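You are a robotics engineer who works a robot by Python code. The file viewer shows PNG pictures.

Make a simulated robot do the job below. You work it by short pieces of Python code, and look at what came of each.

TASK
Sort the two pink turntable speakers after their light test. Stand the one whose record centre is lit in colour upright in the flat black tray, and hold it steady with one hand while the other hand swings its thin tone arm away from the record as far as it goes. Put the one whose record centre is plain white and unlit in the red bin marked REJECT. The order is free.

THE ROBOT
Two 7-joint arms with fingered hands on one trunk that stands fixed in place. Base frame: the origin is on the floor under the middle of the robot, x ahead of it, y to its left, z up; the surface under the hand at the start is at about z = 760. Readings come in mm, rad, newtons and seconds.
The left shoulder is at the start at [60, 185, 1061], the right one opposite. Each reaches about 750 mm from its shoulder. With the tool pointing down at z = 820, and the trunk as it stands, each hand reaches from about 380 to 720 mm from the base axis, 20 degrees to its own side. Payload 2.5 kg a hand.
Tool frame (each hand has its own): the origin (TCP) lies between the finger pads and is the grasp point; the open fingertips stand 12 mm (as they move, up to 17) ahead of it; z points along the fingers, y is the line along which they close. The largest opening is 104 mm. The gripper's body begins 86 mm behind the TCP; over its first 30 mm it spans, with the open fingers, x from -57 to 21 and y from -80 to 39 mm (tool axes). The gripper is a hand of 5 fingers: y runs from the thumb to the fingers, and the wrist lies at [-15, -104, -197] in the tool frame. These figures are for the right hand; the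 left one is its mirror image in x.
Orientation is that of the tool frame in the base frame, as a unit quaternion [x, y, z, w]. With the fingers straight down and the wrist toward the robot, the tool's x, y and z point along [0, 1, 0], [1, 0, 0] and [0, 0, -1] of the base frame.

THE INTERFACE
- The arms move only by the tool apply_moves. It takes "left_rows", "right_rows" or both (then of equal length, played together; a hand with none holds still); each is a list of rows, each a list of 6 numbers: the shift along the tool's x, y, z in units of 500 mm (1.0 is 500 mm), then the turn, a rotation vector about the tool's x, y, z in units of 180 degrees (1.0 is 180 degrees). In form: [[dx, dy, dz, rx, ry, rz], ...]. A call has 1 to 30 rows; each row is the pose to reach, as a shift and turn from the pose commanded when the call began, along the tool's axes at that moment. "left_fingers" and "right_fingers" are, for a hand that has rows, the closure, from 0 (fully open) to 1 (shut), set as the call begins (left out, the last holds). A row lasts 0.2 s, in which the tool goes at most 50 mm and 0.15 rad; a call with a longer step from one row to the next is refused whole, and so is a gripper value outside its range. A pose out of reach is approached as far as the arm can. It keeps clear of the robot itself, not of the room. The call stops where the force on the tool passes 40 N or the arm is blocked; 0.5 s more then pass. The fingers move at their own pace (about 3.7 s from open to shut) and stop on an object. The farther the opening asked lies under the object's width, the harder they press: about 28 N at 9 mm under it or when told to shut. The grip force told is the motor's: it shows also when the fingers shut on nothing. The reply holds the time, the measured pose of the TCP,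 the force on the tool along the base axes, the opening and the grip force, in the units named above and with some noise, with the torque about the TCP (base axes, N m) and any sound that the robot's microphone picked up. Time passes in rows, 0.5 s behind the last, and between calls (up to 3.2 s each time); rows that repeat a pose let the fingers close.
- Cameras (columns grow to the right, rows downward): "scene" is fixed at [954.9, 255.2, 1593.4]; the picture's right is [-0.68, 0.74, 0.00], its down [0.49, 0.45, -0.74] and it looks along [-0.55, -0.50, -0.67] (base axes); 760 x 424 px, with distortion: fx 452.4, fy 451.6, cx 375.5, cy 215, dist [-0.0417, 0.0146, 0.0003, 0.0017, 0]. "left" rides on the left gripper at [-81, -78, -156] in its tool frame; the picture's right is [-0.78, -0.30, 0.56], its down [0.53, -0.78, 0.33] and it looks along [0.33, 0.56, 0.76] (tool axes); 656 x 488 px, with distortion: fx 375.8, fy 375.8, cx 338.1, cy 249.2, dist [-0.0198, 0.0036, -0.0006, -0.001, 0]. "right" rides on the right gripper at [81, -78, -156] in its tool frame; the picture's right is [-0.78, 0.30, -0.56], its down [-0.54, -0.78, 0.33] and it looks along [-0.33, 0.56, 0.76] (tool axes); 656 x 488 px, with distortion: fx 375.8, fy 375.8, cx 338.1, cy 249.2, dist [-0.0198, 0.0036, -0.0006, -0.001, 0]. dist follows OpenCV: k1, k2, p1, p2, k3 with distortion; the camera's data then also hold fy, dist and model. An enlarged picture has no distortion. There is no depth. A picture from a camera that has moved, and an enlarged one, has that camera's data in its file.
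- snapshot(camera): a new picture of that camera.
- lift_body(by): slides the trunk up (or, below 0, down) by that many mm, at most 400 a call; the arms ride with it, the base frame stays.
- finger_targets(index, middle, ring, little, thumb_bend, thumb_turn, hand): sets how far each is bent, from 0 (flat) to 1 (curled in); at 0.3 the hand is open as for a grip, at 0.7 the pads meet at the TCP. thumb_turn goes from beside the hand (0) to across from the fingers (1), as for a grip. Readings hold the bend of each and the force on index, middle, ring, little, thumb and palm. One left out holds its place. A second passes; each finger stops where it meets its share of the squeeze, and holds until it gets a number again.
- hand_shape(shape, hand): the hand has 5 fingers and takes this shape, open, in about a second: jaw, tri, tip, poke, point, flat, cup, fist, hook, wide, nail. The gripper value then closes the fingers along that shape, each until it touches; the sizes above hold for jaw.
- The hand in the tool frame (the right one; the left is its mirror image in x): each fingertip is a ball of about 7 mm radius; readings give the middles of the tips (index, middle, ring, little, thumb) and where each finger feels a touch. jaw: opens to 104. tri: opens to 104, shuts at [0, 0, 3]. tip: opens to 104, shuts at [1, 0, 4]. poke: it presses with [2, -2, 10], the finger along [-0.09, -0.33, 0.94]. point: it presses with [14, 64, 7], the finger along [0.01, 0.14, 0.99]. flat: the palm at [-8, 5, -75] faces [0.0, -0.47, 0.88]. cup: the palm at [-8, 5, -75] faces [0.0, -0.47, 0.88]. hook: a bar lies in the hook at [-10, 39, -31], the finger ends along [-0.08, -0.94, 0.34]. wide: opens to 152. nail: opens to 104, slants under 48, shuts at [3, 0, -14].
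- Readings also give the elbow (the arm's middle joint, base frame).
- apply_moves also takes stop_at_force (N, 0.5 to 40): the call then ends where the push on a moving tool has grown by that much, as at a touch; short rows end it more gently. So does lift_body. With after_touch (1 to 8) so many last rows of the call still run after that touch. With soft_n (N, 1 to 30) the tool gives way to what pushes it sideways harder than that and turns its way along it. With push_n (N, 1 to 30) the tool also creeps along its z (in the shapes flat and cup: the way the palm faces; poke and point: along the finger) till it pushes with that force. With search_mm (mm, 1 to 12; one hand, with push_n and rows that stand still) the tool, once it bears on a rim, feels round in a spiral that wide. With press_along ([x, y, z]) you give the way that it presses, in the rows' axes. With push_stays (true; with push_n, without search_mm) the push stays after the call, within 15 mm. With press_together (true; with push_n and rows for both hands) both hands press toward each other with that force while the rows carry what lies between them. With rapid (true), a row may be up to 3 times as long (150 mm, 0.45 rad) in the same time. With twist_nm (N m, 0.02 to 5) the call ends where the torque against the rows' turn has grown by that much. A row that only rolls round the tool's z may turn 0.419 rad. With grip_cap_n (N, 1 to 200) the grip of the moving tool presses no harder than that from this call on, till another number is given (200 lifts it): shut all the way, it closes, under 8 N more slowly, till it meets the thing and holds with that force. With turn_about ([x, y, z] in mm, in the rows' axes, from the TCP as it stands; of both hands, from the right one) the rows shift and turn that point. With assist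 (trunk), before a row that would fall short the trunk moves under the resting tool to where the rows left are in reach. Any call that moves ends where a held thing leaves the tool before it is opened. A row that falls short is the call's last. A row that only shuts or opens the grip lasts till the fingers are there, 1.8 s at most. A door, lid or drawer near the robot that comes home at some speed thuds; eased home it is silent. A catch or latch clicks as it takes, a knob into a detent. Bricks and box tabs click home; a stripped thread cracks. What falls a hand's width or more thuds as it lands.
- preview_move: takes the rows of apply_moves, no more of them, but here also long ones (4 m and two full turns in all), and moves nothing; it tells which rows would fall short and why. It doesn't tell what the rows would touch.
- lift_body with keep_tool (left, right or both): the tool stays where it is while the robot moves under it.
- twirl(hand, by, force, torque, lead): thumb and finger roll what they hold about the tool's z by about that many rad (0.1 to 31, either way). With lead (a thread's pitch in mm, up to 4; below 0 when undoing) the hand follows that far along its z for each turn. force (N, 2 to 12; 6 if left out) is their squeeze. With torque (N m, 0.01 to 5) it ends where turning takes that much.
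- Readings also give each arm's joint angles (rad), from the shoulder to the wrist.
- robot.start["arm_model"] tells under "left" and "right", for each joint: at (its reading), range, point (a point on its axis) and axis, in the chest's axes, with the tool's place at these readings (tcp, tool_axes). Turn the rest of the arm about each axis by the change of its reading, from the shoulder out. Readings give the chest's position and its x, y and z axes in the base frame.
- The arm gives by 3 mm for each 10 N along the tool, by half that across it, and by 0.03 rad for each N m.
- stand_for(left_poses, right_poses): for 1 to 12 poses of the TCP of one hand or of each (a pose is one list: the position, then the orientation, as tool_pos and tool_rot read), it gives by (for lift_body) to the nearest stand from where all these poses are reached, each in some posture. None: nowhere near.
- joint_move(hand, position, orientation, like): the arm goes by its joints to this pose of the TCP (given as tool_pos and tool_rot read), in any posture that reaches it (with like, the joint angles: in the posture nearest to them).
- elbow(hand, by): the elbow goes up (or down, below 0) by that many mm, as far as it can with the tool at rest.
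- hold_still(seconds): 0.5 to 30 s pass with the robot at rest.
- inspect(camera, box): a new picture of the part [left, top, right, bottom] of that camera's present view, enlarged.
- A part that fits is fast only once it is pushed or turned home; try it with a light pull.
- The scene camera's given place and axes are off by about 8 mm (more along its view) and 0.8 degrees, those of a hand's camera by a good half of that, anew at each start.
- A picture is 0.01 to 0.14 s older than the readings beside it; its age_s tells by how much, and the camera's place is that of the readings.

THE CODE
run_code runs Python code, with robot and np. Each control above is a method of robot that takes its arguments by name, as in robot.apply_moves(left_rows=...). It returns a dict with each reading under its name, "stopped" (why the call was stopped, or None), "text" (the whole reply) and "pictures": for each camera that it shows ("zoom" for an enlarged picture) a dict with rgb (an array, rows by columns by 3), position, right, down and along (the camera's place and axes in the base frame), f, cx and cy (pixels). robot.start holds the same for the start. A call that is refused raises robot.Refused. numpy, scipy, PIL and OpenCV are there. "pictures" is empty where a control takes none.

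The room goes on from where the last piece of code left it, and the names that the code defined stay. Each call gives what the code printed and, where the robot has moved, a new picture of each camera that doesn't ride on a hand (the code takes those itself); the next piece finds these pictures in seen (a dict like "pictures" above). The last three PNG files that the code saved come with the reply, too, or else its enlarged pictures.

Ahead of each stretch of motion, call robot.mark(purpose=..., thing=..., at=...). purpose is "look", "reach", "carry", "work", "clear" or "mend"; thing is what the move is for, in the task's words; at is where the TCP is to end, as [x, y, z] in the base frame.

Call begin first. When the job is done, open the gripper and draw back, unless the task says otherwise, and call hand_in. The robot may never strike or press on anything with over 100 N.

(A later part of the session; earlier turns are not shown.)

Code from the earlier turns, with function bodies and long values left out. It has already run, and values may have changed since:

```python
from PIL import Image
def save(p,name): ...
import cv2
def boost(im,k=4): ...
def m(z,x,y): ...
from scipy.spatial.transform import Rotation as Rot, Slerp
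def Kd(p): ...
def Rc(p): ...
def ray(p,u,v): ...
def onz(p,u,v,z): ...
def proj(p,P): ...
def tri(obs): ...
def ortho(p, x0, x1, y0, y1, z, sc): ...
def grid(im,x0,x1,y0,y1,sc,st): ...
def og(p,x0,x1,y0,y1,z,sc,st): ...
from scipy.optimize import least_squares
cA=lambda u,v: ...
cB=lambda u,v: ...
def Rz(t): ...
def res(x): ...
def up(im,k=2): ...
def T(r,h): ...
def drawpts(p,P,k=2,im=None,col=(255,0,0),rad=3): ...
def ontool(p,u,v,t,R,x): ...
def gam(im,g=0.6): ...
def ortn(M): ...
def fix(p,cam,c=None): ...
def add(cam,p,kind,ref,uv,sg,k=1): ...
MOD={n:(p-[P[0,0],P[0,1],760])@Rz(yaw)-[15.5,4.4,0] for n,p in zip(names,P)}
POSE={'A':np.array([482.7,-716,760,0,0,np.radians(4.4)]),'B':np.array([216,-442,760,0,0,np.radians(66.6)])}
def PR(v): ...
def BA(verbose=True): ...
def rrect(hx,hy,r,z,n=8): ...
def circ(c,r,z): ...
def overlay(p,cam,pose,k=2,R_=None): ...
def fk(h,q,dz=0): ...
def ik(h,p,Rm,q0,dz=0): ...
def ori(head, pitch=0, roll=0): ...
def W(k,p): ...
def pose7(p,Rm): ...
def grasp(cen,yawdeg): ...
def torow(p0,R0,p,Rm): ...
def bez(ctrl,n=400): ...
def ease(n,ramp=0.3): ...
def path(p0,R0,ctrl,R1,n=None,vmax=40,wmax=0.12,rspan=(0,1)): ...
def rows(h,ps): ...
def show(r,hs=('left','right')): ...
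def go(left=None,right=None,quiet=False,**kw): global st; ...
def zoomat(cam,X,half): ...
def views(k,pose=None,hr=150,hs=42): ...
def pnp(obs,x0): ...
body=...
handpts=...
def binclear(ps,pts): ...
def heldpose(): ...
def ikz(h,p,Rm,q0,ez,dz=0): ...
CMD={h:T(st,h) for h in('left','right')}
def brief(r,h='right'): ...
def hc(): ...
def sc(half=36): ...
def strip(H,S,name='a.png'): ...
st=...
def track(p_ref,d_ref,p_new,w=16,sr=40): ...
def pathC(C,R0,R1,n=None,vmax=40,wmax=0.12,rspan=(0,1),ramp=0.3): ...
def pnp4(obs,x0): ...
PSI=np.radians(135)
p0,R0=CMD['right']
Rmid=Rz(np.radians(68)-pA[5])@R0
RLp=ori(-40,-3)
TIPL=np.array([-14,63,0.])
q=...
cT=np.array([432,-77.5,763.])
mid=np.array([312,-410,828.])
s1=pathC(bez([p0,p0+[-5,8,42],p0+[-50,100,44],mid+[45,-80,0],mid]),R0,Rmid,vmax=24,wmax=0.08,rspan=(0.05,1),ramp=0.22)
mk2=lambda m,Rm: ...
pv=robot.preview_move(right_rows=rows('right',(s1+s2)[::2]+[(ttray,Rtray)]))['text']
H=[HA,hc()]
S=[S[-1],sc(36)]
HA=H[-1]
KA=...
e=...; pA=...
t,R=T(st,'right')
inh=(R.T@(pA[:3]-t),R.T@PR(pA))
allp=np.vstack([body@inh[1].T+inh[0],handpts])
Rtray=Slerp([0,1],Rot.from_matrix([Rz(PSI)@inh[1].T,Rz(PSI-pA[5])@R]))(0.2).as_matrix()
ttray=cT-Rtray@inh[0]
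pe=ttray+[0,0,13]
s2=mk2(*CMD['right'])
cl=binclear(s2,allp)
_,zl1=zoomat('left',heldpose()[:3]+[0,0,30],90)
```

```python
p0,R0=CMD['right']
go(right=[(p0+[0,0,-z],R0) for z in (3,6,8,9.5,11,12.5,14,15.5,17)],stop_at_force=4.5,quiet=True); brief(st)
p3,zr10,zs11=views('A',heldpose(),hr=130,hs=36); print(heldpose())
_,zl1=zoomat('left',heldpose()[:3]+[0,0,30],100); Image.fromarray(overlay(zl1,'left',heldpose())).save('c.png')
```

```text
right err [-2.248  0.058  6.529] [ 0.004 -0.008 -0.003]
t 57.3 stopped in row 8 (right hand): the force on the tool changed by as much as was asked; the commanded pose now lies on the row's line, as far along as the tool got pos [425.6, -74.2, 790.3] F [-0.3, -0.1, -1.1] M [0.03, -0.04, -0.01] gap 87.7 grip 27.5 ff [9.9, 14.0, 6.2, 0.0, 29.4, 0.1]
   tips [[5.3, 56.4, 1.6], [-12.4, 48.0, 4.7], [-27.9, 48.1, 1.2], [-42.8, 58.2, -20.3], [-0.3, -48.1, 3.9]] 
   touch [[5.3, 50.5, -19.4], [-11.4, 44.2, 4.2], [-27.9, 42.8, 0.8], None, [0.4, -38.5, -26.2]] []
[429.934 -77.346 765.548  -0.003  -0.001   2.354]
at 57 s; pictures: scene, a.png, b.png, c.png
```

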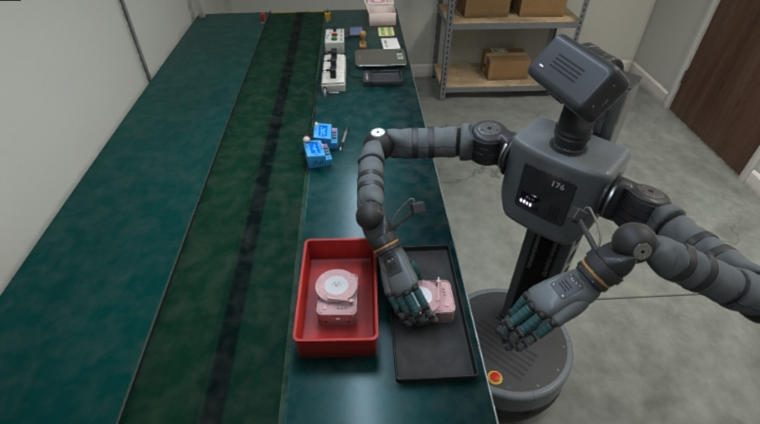

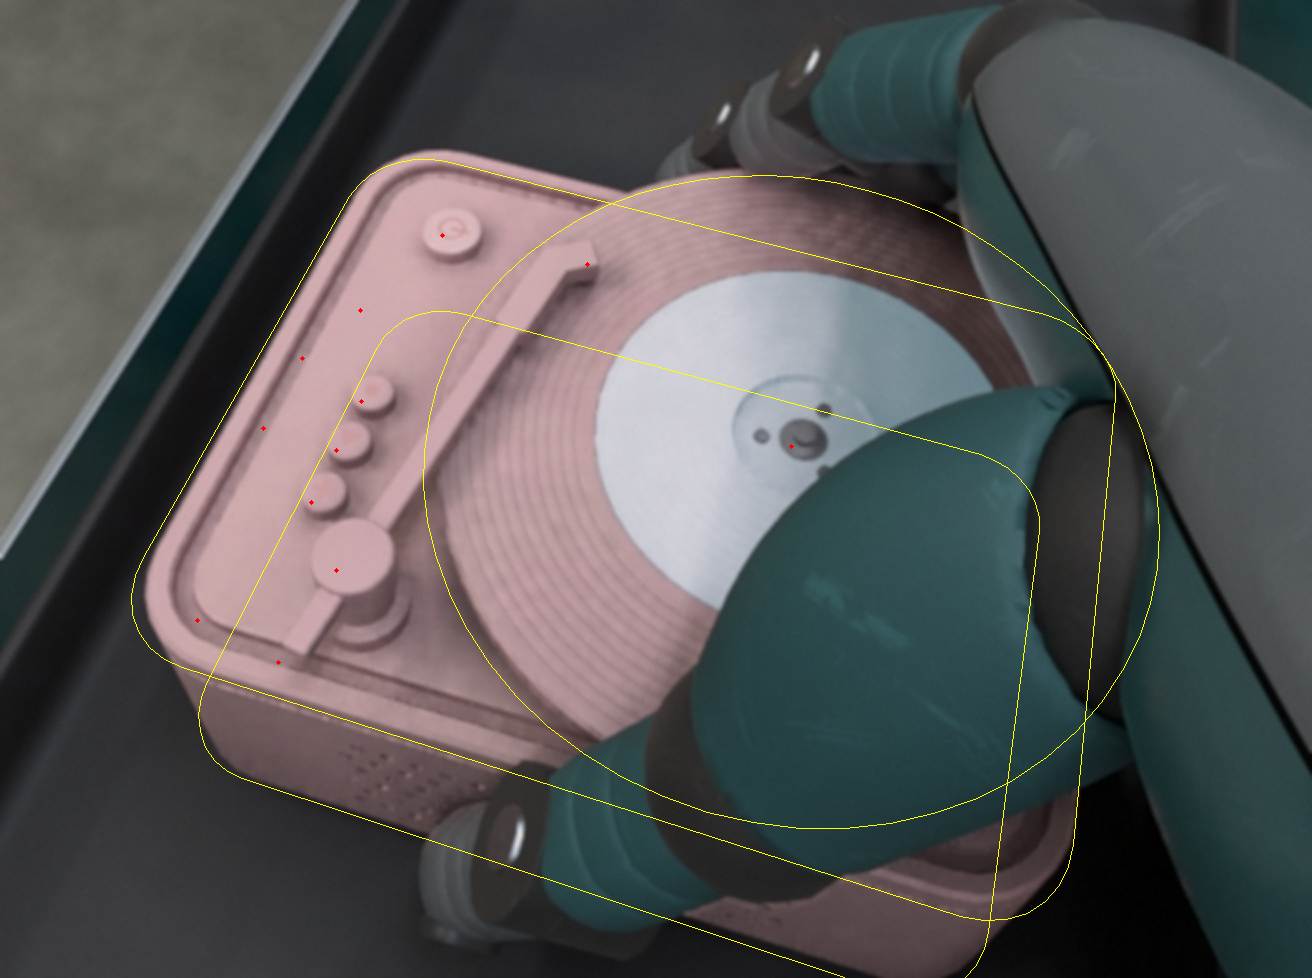

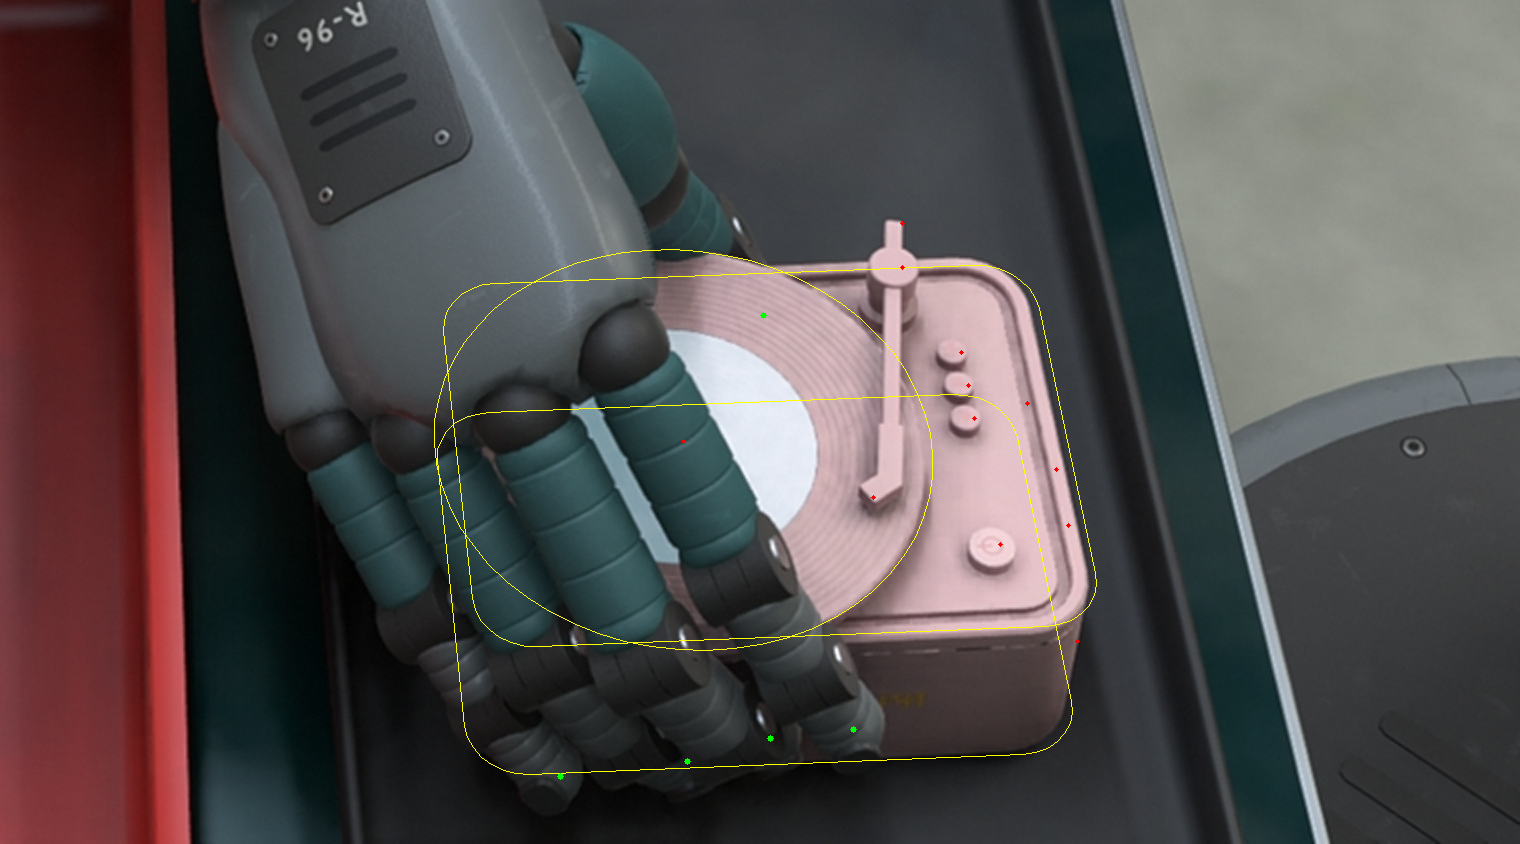

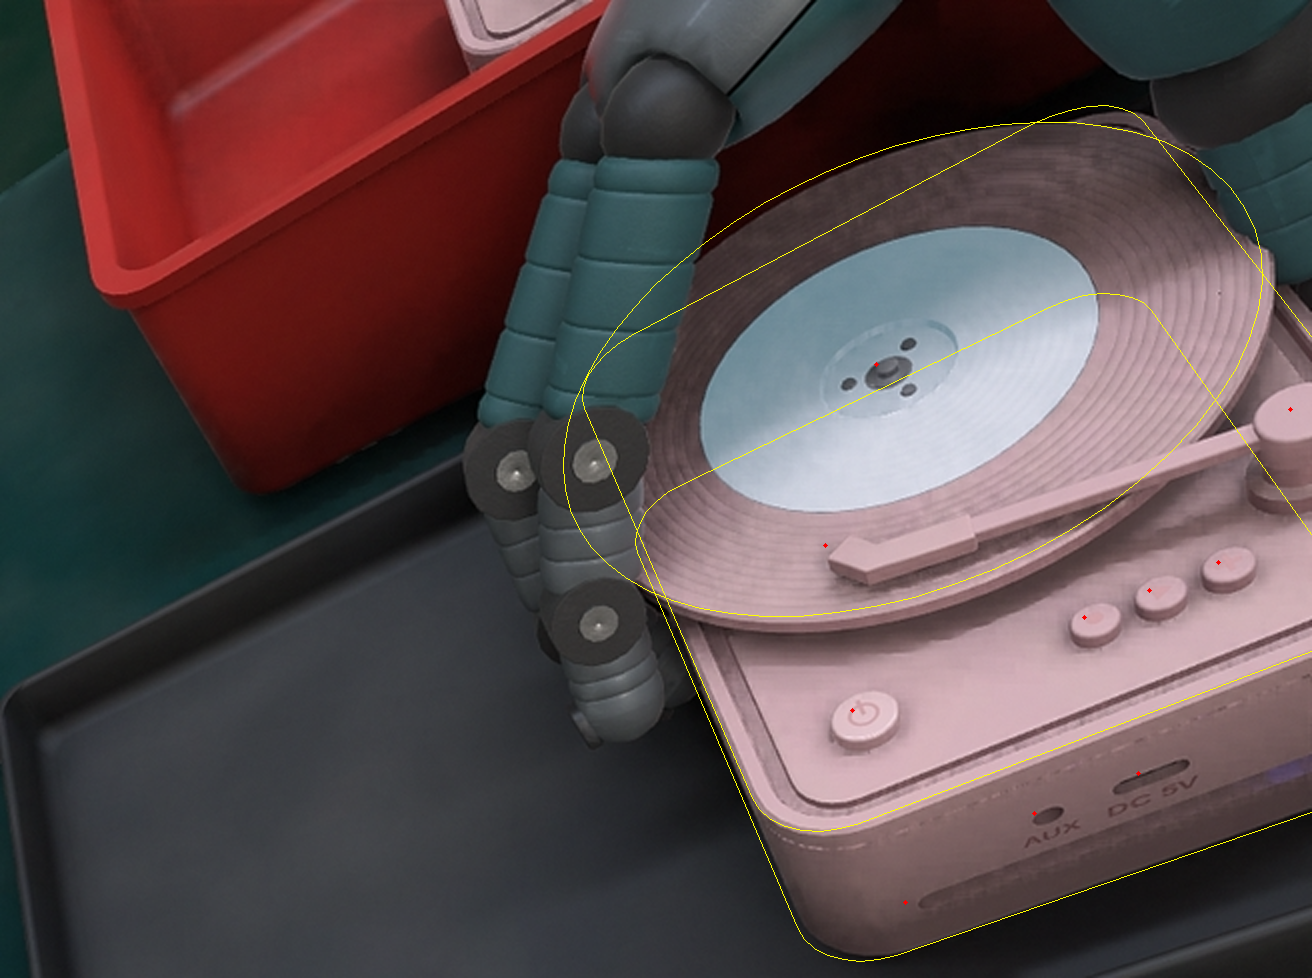

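```python
oT=[('right',zr10,dict(hub=(805,435),pow=(453,230),b1=(373,394),b2=(349,441),b3=(324,492),piv=(352,556)),2),
 ('scene',zs11,dict(pow=(991,546),b1=(965,417),b2=(958,384),b3=(951,351),piv=(893,266)),2),
 ('left',zl1,dict(hub=(887,366),pow=(864,713),b1=(1095,620),b2=(1161,593),b3=(1229,565),aux=(1048,816),usb=(1151,777),s1=(919,905)),2)]
pT,e=pnp(oT,heldpose()); print(pT,np.degrees(pT[3:]),e)
def camloc(cam,p,d,k,pose,w=1.0):
    # camera re-placed (small shift/turn) so that the speaker model at `pose` fits its picture
    q0=fix(p,cam); X=np.array([MOD[n] for n in d])@PR(pose).T+pose[:3]; uv=(np.array(list(d.values()))+.5)/k-.5
    def mk(x):
        q=dict(q0); q['position']=q0['position']+x[:3]; q['right'],q['down'],q['along']=(Rot.from_rotvec(x[3:]).as_matrix()@Rc(q0)).T; return q
    s_=least_squares(lambda x:np.r_[(proj(mk(x),X)-uv).ravel()/0.6,x[:3]/2.0*w,x[3:]/0.006*w],np.zeros(6),x_scale=[1,1,1,.003,.003,.003])
    return mk(s_.x),s_.x,np.abs(s_.fun[:-6]).max()*0.6
cams={}
for cam,p_,d_,k in oT:
    cams[cam],x,e=camloc(cam,p_,d_,k,pT); print(cam,x,e)
toL=lambda X:(np.array(X)-pT[:3])@PR(pT)
def tri2(**kw):
    x,e=tri([(cams[c_],u/2-.25,v/2-.25) for c_,(u,v) in kw.items()]); return toL(x),np.round(e,2)
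print('bend outer top',tri2(right=(546,247),scene=(903,480),left=(867,570)))
print('tip corner1 top',tri2(right=(590,240),scene=(874,501),left=(829,558)))
print('tip corner2 top',tri2(right=(598,262),scene=(860,485),left=(847,535)))
print('shell start outer top',tri2(scene=(902,424),left=(976,536)))
# label outline -> height of the record
edge=[]
for cam,seed in(('left',(450,230)),('right',(340,220)),('scene',(385,210))):
    im=cv2.GaussianBlur(cams[cam]['rgb'],(0,0),0.8).astype(int); mk=((im[...,2]-im[...,0])>-8).astype(np.uint8); pink=(im[...,0]-im[...,1]>12)&(im[...,0]>70)
    n_,lab=cv2.connectedComponents(mk); m_=(lab==lab[seed[1],seed[0]]).astype(np.uint8)
    ct=np.vstack(cv2.findContours(m_,cv2.RETR_LIST,cv2.CHAIN_APPROX_NONE)[0])[:,0][::4]
    cnt=0
    for u,v in ct:
        o,r_=ray(cams[cam],u,v); o=toL(o); r_=r_@PR(pT); X=o+r_*(47.5-o[2])/r_[2]
        if abs(np.hypot(*(X-MOD['hub'])[:2])-26)<1.6 and pink[max(v-4,0):v+5,max(u-4,0):u+5].any(): edge.append((o,r_)); cnt+=1
    print(cam,cnt)
O=np.array([e_[0] for e_ in edge]);Dd=np.array([e_[1] for e_ in edge])
s_=least_squares(lambda x:np.linalg.norm((O+Dd*((x[2]-O[:,2])/Dd[:,2])[:,None])[:,:2]-x[:2],axis=1)-x[3],[-16,-4,47.5,26],loss='soft_l1',f_scale=.2); print('label',s_.x,s_.fun.std()); print(MOD['piv'],MOD['pow'],MOD['hub'])
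```

```text
[429.065 -79.043 765.271   0.047   0.      2.364] [  2.694   0.004 135.467] 4.0369056165975135
right [ 0.586  1.345 -0.458 -0.009  0.01   0.003] 1.0953854929797444
scene [ 1.063  1.075  0.735  0.     0.001 -0.   ] 1.0657400259587462
left [ 1.614  0.91   0.052 -0.011  0.013  0.019] 1.2315887037331095
bend outer top (array([ 23.54 , -18.065,  53.687]), array([0.42, 0.48, 0.49]))
tip corner1 top (array([ 18.111, -21.573,  53.057]), array([0.14, 0.36, 0.33]))
tip corner2 top (array([ 15.941, -18.253,  53.324]), array([0.03, 0.34, 0.34]))
shell start outer top (array([25.662, -5.011, 52.705]), array([0.25, 0.25]))
left 104
right 76
scene 43
label [-15.805  -4.092  47.905  26.327] 0.2943340451555926
[29.283 30.432 53.227] [ 39.724 -25.626  42.7  ] [-15.745  -3.874  47.977]
at 57 s; pictures: none, as the robot has not moved
```

```python
def fitpose(obs,x0,tilt=None):
    qs=[(fix(p,cam),d,k,cam) for cam,p,d,k in obs]
    def mk(q0,x):
        q=dict(q0); q['position']=q0['position']+x[:3]; q['right'],q['down'],q['along']=(Rot.from_rotvec(x[3:]).as_matrix()@Rc(q0)).T; return q
    def f(x):
        out=[]
        for i,(q,d,k,cam) in enumerate(qs):
            c_=x[6+6*i:12+6*i]; X=np.array([MOD[n] for n in d])@PR(x[:6]).T+x[:3]
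            out+=[(proj(mk(q,c_),X)-((np.array(list(d.values()))+.5)/k-.5)).ravel()/0.5,c_[:3]/(0.8 if cam=='scene' else 1.5),c_[3:]/(0.001 if cam=='scene' else 0.005)]
        if tilt: out.append(x[3:5]/tilt)
        return np.concatenate(out)
    s_=least_squares(f,np.r_[x0,np.zeros(6*len(qs))],x_scale='jac')
    return s_.x[:6],{cam:mk(q,s_.x[6+6*i:12+6*i]) for i,(q,d,k,cam) in enumerate(qs)},s_.cost
pT,cams,e=fitpose(oT,pT); print(pT,np.degrees(pT[3:]),e)
PIV=MOD['piv'][:2].copy(); A0=-99.4
def arcp(ang,rad=37,off=8.5,z=55.8):
    a_=np.radians(ang); u=np.array([np.cos(a_),np.sin(a_)]); n_=np.array([-u[1],u[0]]); return np.r_[PIV+u*rad-n_*off,z]
toW=lambda X:Rz(pT[5])@np.array(X,float)+pT[:3]
RLp=ori(-38,-3); print(arcp(A0,off=12))
hov=toW(arcp(A0,off=10,z=76))-RLp@TIPL
pL=pathC(bez([CMD['left'][0],hov+[0,60,45],hov+[0,0,25],hov]),CMD['left'][1],RLp,vmax=30)
print(len(pL),np.array([toL(p+Rm@TIPL) for p,Rm in pL]).round().T); print(robot.preview_move(left_rows=rows('left',pL))['text'])
```

```text
[430.782 -78.728 765.948   0.015   0.005   2.356] [  0.872   0.299 135.009] 6.440578165746049
[11.401 -4.111 55.8  ]
8 [[  88.   79.   68.   55.   41.   26.   15.   13.]
 [-148. -124.  -97.  -70.  -44.  -20.   -5.   -3.]
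 [ 152.  146.  137.  127.  116.  102.   85.   76.]]
every row is in reach
left fingertips at the last pose, as now bent (base frame): [[424.0, -56.0, 838.0], [435.0, -44.0, 837.0], [447.0, -31.0, 841.0], [455.0, -18.0, 861.0], [336.0, 20.0, 846.0]]
at 57 s; pictures: scene
```

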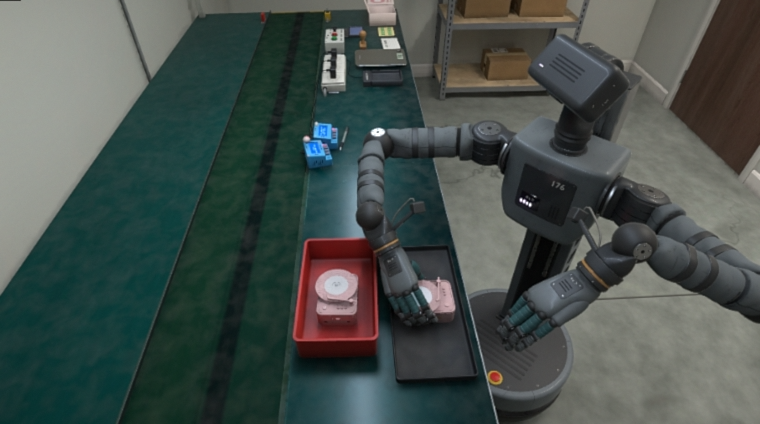

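```python
robot.mark(purpose='reach',thing='thin tone arm of the lit speaker',at=[float(v) for v in toW(arcp(A0,off=11))-RLp@TIPL])
r=robot.hand_shape(shape='point',hand='left'); print(r['left_fingertips'],r['left_bend'])
CMD['left']=T(r,'left')
pL=pathC(bez([CMD['left'][0],hov+[0,60,45],hov+[0,0,25],hov]),CMD['left'][1],RLp,n=11)
p0,R0=CMD['right']; dR=Rot.from_rotvec(Rz(pT[5])@np.array([-0.012,-0.003,0])).as_matrix()
p1=pT[:3]+dR@(p0-pT[:3])+[0,0,-1.3]
pR=path(p0,R0,[p1],dR@R0,n=11)
go(left=pL,right=pR)
def look3(c=(28,0,50)):
    X=toW(c); out={}
    out['right']=robot.inspect(camera='right',box=[150,195,420,395])['pictures']['zoom']
    out['scene']=robot.inspect(camera='scene',box=[395,262,487,314])['pictures']['zoom']
    out['left']=zoomat('left',X,95)[1]
    for k_,n_ in (('right','a.png'),('scene','b.png'),('left','c.png')):
        t_,R_=T(st,'left'); Image.fromarray(drawpts(fix(out[k_],k_),[t_+R_@st['left_fingertips'][0]],2,col=(0,255,0))).save(n_)
    return out
V1=look3(); t_,R_=T(st,'left'); print(toL(t_+R_@st['left_fingertips'][0]))
```

```text
[[-14.1, 63.9, -0.1], [9.9, -7.3, -54.5], [25.3, -10.9, -58.4], [37.7, -11.2, -61.8], [-19.2, 33.4, -28.3]] [0.28, 0.98, 0.97, 0.96, 0.99, 0.59]
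left err [ 0.597  0.168 -0.945] [ 0.003 -0.004  0.002]
right err [ 0.955 -1.842  0.887] [-0.007  0.002  0.005]
stopped: None
time: 61.6
left_tool_pos: [384.1, -16.2, 844.3]
left_tool_rot: [0.898, 0.439, -0.009, -0.024]
left_ft_force: [0.3, -0.1, -0.3]
left_ft_torque: [-0.01, 0.0, 0.02]
left_finger_gap: 95.8
left_finger_force: 0.0
left_shape: point
left_bend: [0.29, 1.0, 1.0, 1.0, 0.99, 0.88]
left_finger forces: [0.0, 0.0, 0.1, 0.0, 0.0, 0.1]
left_fingertips: [[-14.1, 61.6, 0.3], [9.7, -7.2, -56.8], [24.8, -9.9, -63.6], [36.7, -9.0, -67.3], [-17.7, 31.3, -27.2]]
left_joint angles: [1.747, 0.538, -1.431, 2.096, 1.333, -1.332, 0.949]
left_elbow: [298.9, 302.0, 1015.5]
right_tool_pos: [426.4, -76.3, 789.9]
right_tool_rot: [0.361, 0.885, 0.15, -0.254]
right_ft_force: [-0.5, 0.8, 1.7]
right_ft_torque: [0.01, -0.13, 0.02]
right_finger_gap: 87.7
right_finger_force: 28.1
right_shape: wide
right_bend: [0.34, 0.38, 0.39, 0.31, 0.34, 0.98]
right_finger forces: [10.3, 13.9, 6.3, 0.1, 30.1, 0.0]
right_fingertips: [[5.3, 56.4, 1.6], [-12.4, 48.0, 4.7], [-27.9, 48.1, 1.2], [-42.8, 58.2, -20.3], [-0.3, -48.1, 3.9]]
right_touch: [[5.7, 51.4, -19.5], [-10.8, 44.2, 3.5], [-27.8, 42.4, 1.3], -, [0.9, -38.5, -26.5]]
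right_joint angles: [1.443, 0.993, -1.513, 1.726, 2.169, -0.85, -0.131]
right_elbow: [226.2, -399.3, 948.1]
left joints allow a turn about the tool's z of: [2.793, -2.618]
right joints allow a turn about the tool's z of: [2.967, -1.571]
trunk travel left (down, up): [-524.0, 326.0]
chest position: [3.1, -0.6, 967.7]
[14.057 -3.691 74.98 ]
at 62 s; pictures: scene, a.png, b.png, c.png
```

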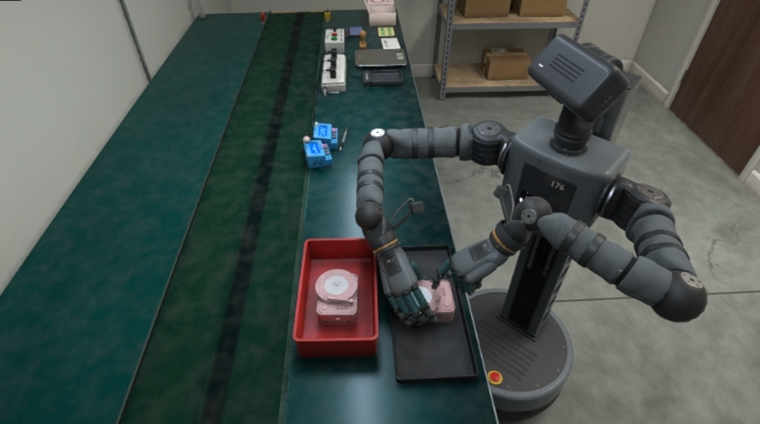

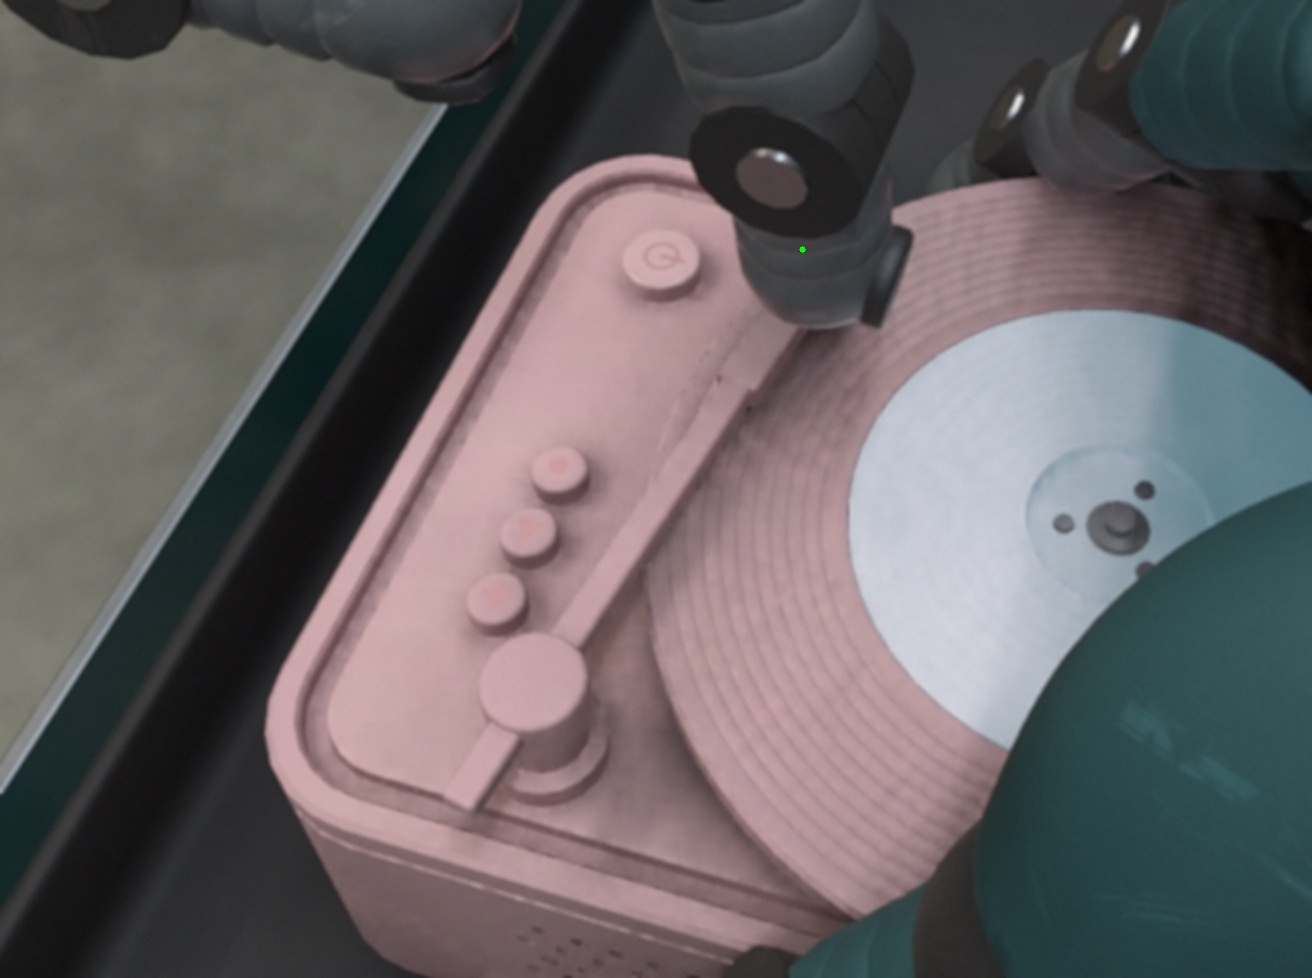

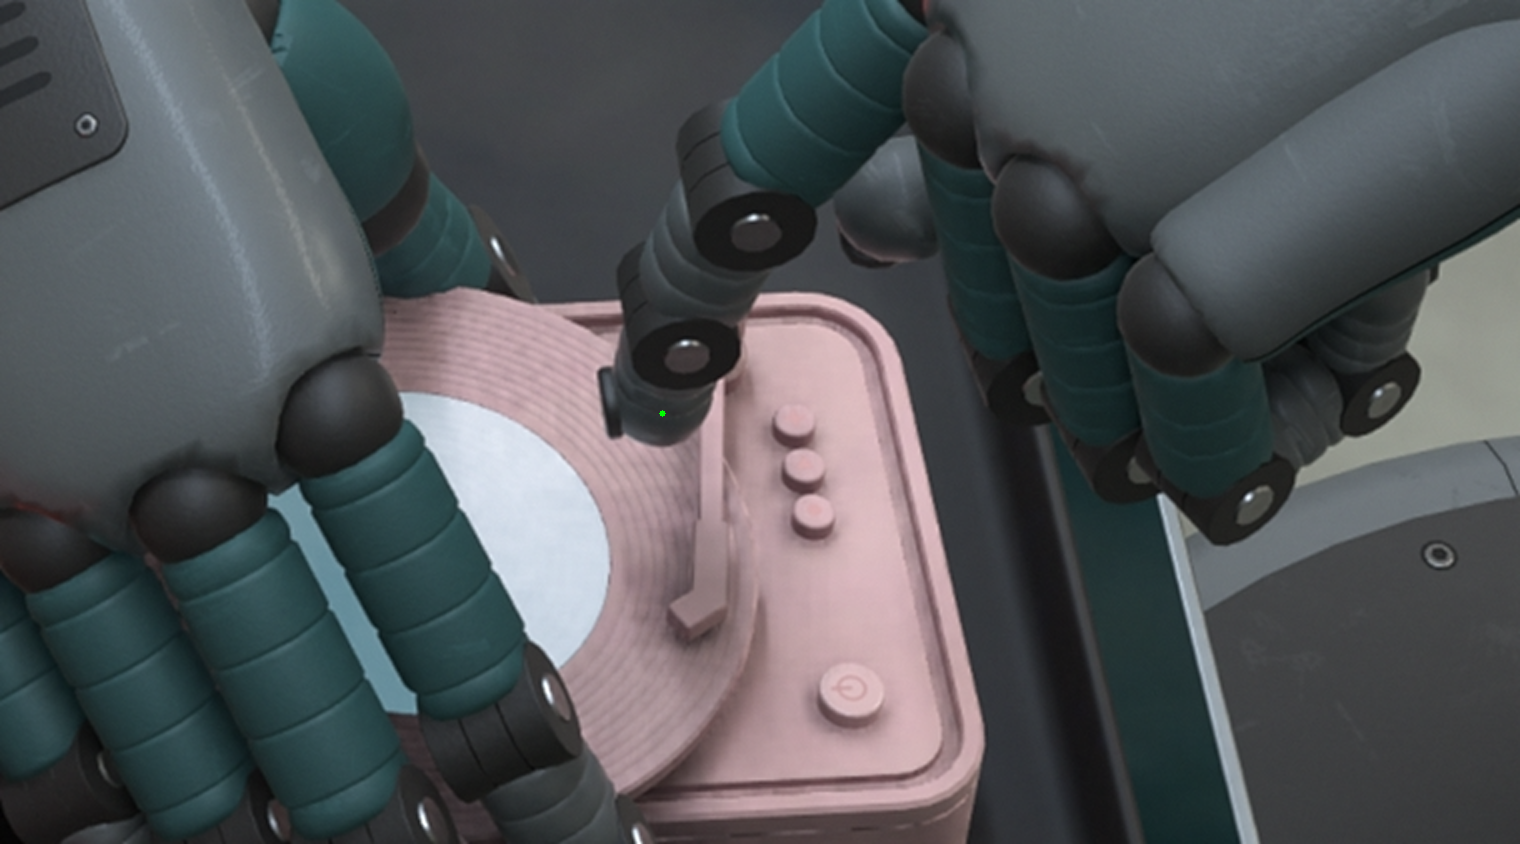

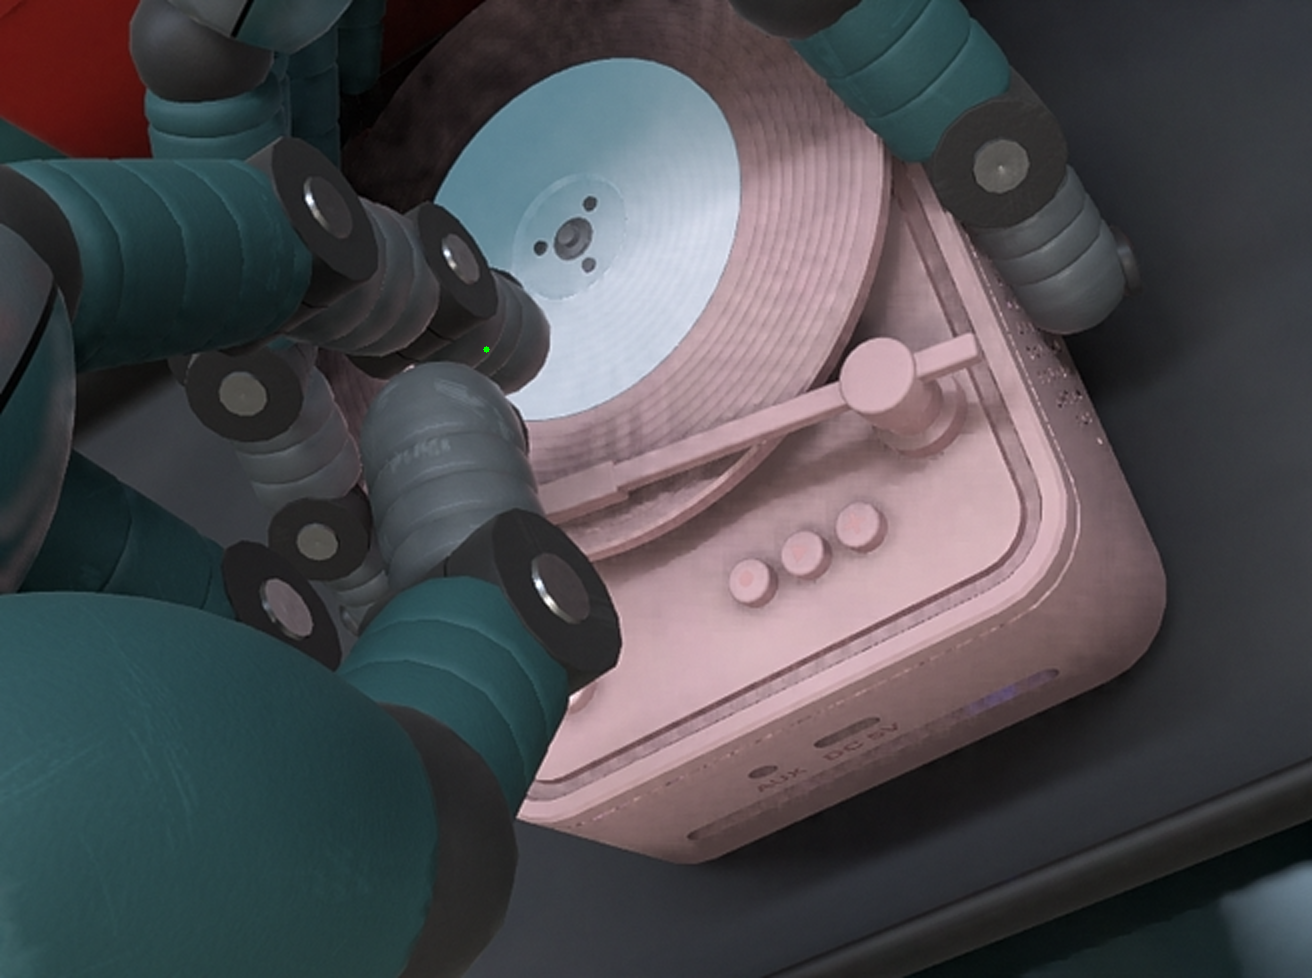

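```python
KR=dict(hub=(1121,521),pow=(662,256),b1=(560,468),b2=(529,531),b3=(496,597),piv=(533,682))
KS=dict(pow=(851,688),b1=(813,512),b2=(804,466),b3=(794,422))
KL=dict(hub=(570,237),b1=(749,580),b2=(802,552),b3=(858,523),piv=(877,375),aux=(763,772),usb=(847,733),s1=(687,838),s2=(1058,672))
pT,cams,e=fitpose([('right',V1['right'],KR,2),('scene',V1['scene'],KS,2),('left',V1['left'],KL,2)],pT); print(pT,np.degrees(pT[3:]),e)
print('ball',tri2(right=(818,248),scene=(662,401),left=(492,338)),tri2(right=(818,248),scene=(662,401)))
print('by joints',toL(t_+R_@st['left_fingertips'][0]))
bl=tri2(right=(818,248),scene=(662,401),left=(492,338))[0]; bw=PR(pT)@bl+pT[:3]
for c_,rp in(('right',80),('scene',45),('left',58)): print(c_,'radius',rp/2/cams[c_]['f']*((bw-cams[c_]['position'])@cams[c_]['along']))
def onloc(cam,u,v,z):
    o,r_=ray(cams[cam],u/2-.25,v/2-.25); o=toL(o); r_=r_@PR(pT); return o+r_*(z-o[2])/r_[2]
def ang(cam,u,v,z=52.9):
    d=onloc(cam,u,v,z)[:2]-PIV; return np.degrees(np.arctan2(d[1],d[0])).round(1),np.linalg.norm(d).round(1)
print(ang('scene',711,520),ang('right',736,383),ang('left',614,476))
```

```text
[431.256 -79.503 764.833   0.006  -0.002   2.361] [  0.323  -0.086 135.303] 15.160919328816624
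ball (array([14.866, -3.914, 77.35 ]), array([0.07, 0.38, 0.39])) (array([15.067, -4.056, 77.097]), array([0.11, 0.11]))
by joints [15.42  -4.695 75.96 ]
right radius 6.88167502644334
scene radius 5.839307914753288
left radius 6.687451014781196
(np.float64(-99.1), np.float64(36.1)) (np.float64(-99.5), np.float64(35.7)) (np.float64(-98.8), np.float64(36.1))
at 62 s; pictures: none, as the robot has not moved
```

```python
ball=np.array([15,-4,77.3]); tgt=np.array([11.5,-3.5,56.0])
p0,R0=CMD['left']; d=Rz(pT[5])@(tgt-ball)
robot.mark(purpose='reach',thing='thin tone arm of the lit speaker',at=[float(v) for v in p0+d])
pL=pathC(bez([p0,p0+d*[1,1,.4],p0+d]),R0,R0,n=6)
go(left=pL,stop_at_force=2.0,quiet=True); brief(st,'left'); print(st['right_ft_force'])
V2=look3(); t_,R_=T(st,'left'); print(toL(t_+R_@st['left_fingertips'][0]))
```

```text
left err [0.661 1.385 0.255] [ 0.001 -0.005  0.002]
t 63.1 None pos [386.3, -17.8, 824.2] F [-0.2, 0.2, -0.6] M [0.0, 0.02, 0.01] gap 95.8 grip 0.1 ff [0.0, 0.1, 0.0, 0.1, 0.0, 0.1]
   tips [[-14.1, 61.6, 0.3], [9.7, -7.2, -56.8], [24.8, -9.9, -63.6], [36.7, -9.0, -67.3], [-17.7, 31.3, -27.2]] 
   touch None []
[-0.5, 0.4, 0.9]
[12.694 -5.216 55.989]
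at 63 s; pictures: scene, a.png, b.png, c.png
```

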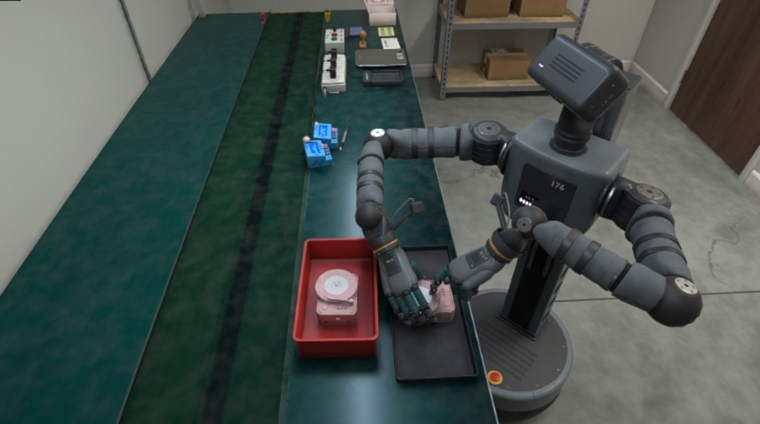

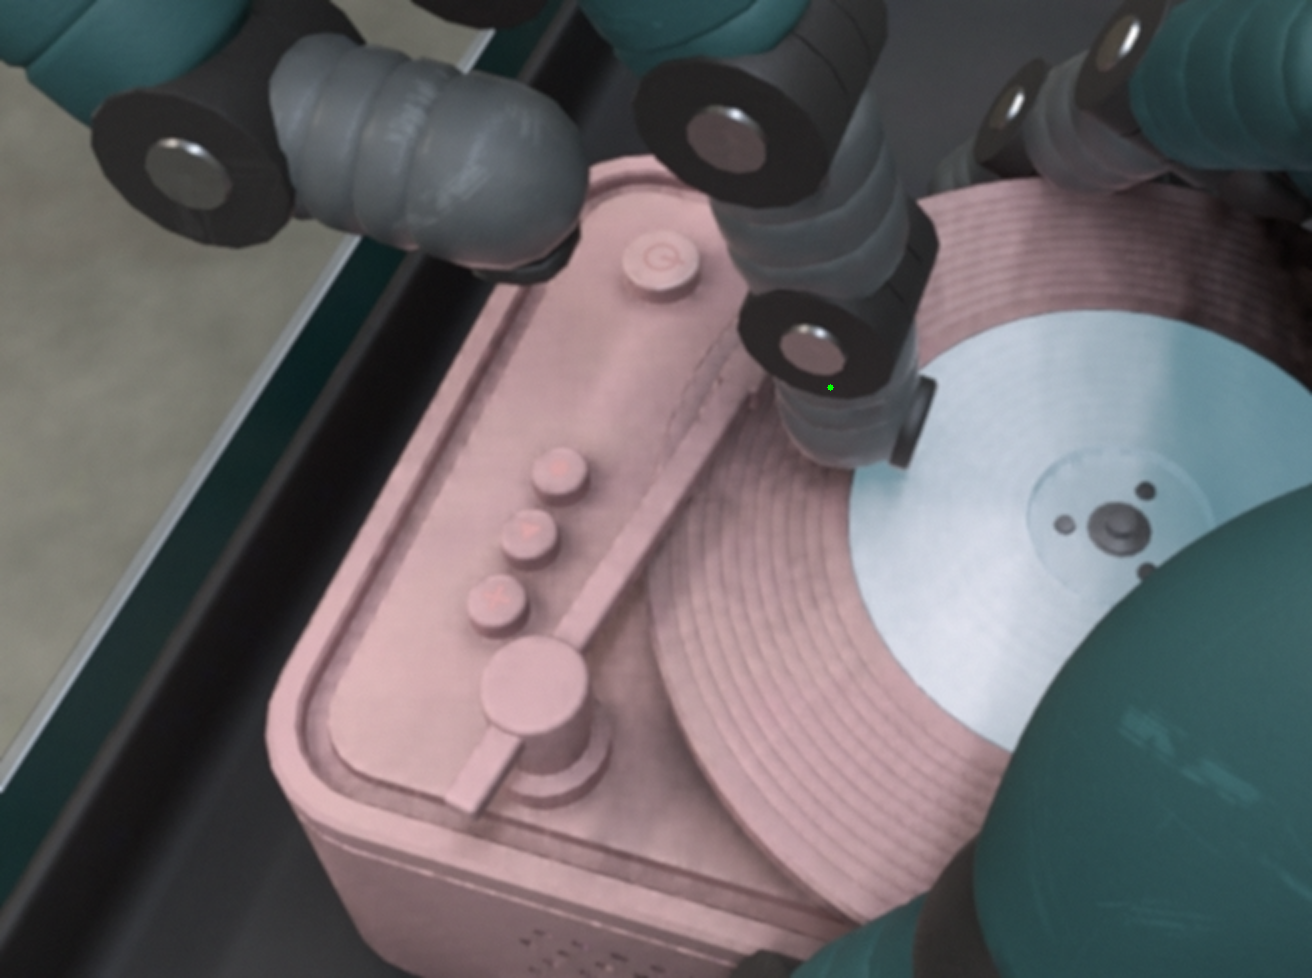

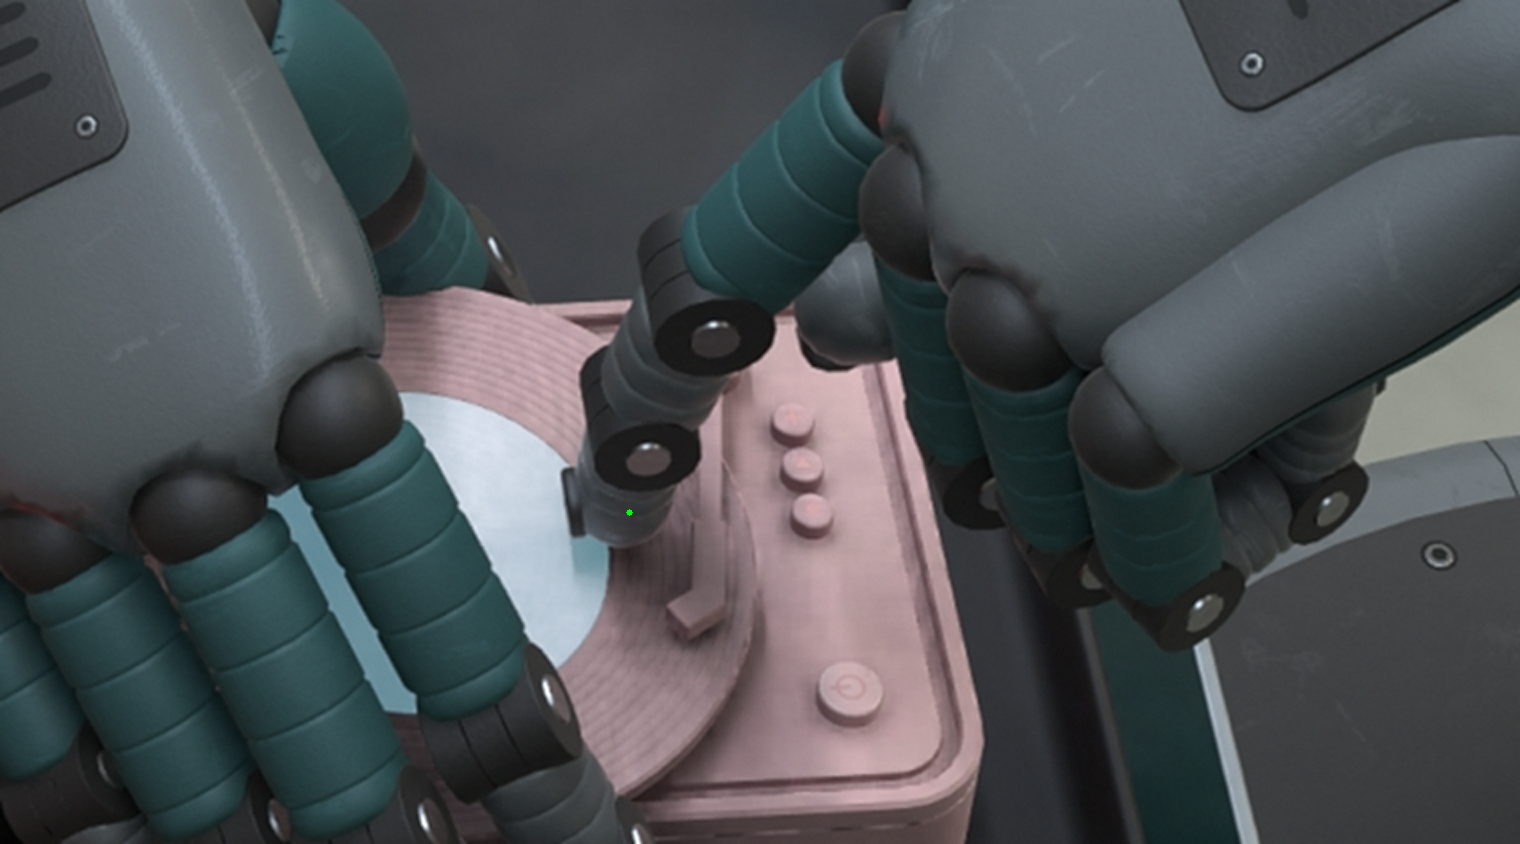

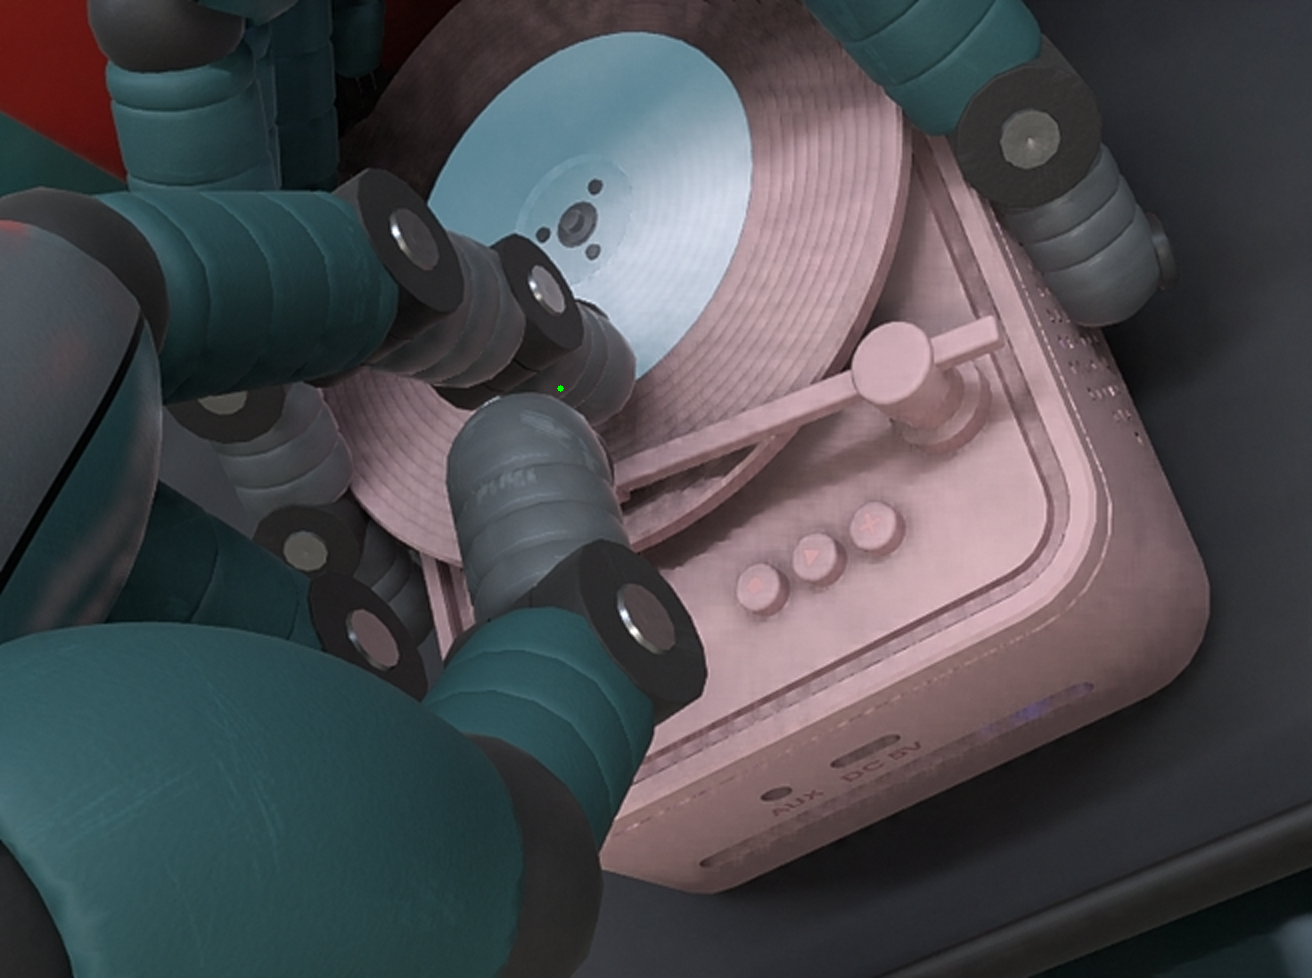

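```python
ball,e=tri2(right=(849,394),scene=(625,501)); print(ball,e)
assert abs(ball[2]-56)<2 and abs(ball[0]-12)<2
p0,R0=CMD['left']; base=(p0.copy(),ball.copy())
def tipat(X): return (base[0]+Rz(pT[5])@(np.array(X)-base[1]),R0)
def zof(a_): return float(np.interp(a_,[-78,-62],[55.6,54.2]))
angs=np.linspace(-102.5,-55,30)
pL=[tipat(arcp(a_,37,8.3,zof(a_))) for a_ in angs]
print(arcp(angs[0],37,8.3),arcp(angs[-1],37,8.3))
robot.mark(purpose='work',thing='swing the thin tone arm away from the record',at=[float(v) for v in pL[-1][0]])
go(left=pL,stop_at_force=1.6,quiet=True); brief(st,'left'); print(st['right_ft_force'],[l for l in st['text'].split('\n') if not l.startswith(('left','right','chest','trunk'))])
V3=look3(); t_,R_=T(st,'left'); print(toL(t_+R_@st['left_fingertips'][0]))
```

```text
[11.907 -4.301 56.594] [0.06 0.06]
[13.171 -3.894 55.8  ] [43.706 -4.637 55.8  ]
left err [10.329 -6.42   3.049] [-0.001 -0.006  0.002]
t 67.9 stopped in row 22 (left hand): the force on the tool changed by as much as was asked; the commanded pose now lies on the row's line, as far along as the tool got pos [373.6, -3.0, 824.6] F [-0.1, -1.1, 1.8] M [-0.07, -0.07, -0.03] gap 0.1 grip 0.1 ff [2.1, 0.0, 0.0, 0.0, 0.1, 0.0]
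   tips [[-14.2, 62.1, 0.4], [9.7, -7.2, -56.8], [24.8, -9.9, -63.6], [36.7, -9.0, -67.3], [-17.7, 31.3, -27.2]] 
   touch [[-13.0, 61.9, 3.8], None, None, None, None] []
[0.7, 0.5, -1.7] ['time: 67.9', "stopped in row 22 (left hand): the force on the tool changed by as much as was asked; the commanded pose now lies on the row's line, as far along as the tool got"]
[31.622 -6.76  56.369]
at 68 s; pictures: scene, a.png, b.png, c.png
```

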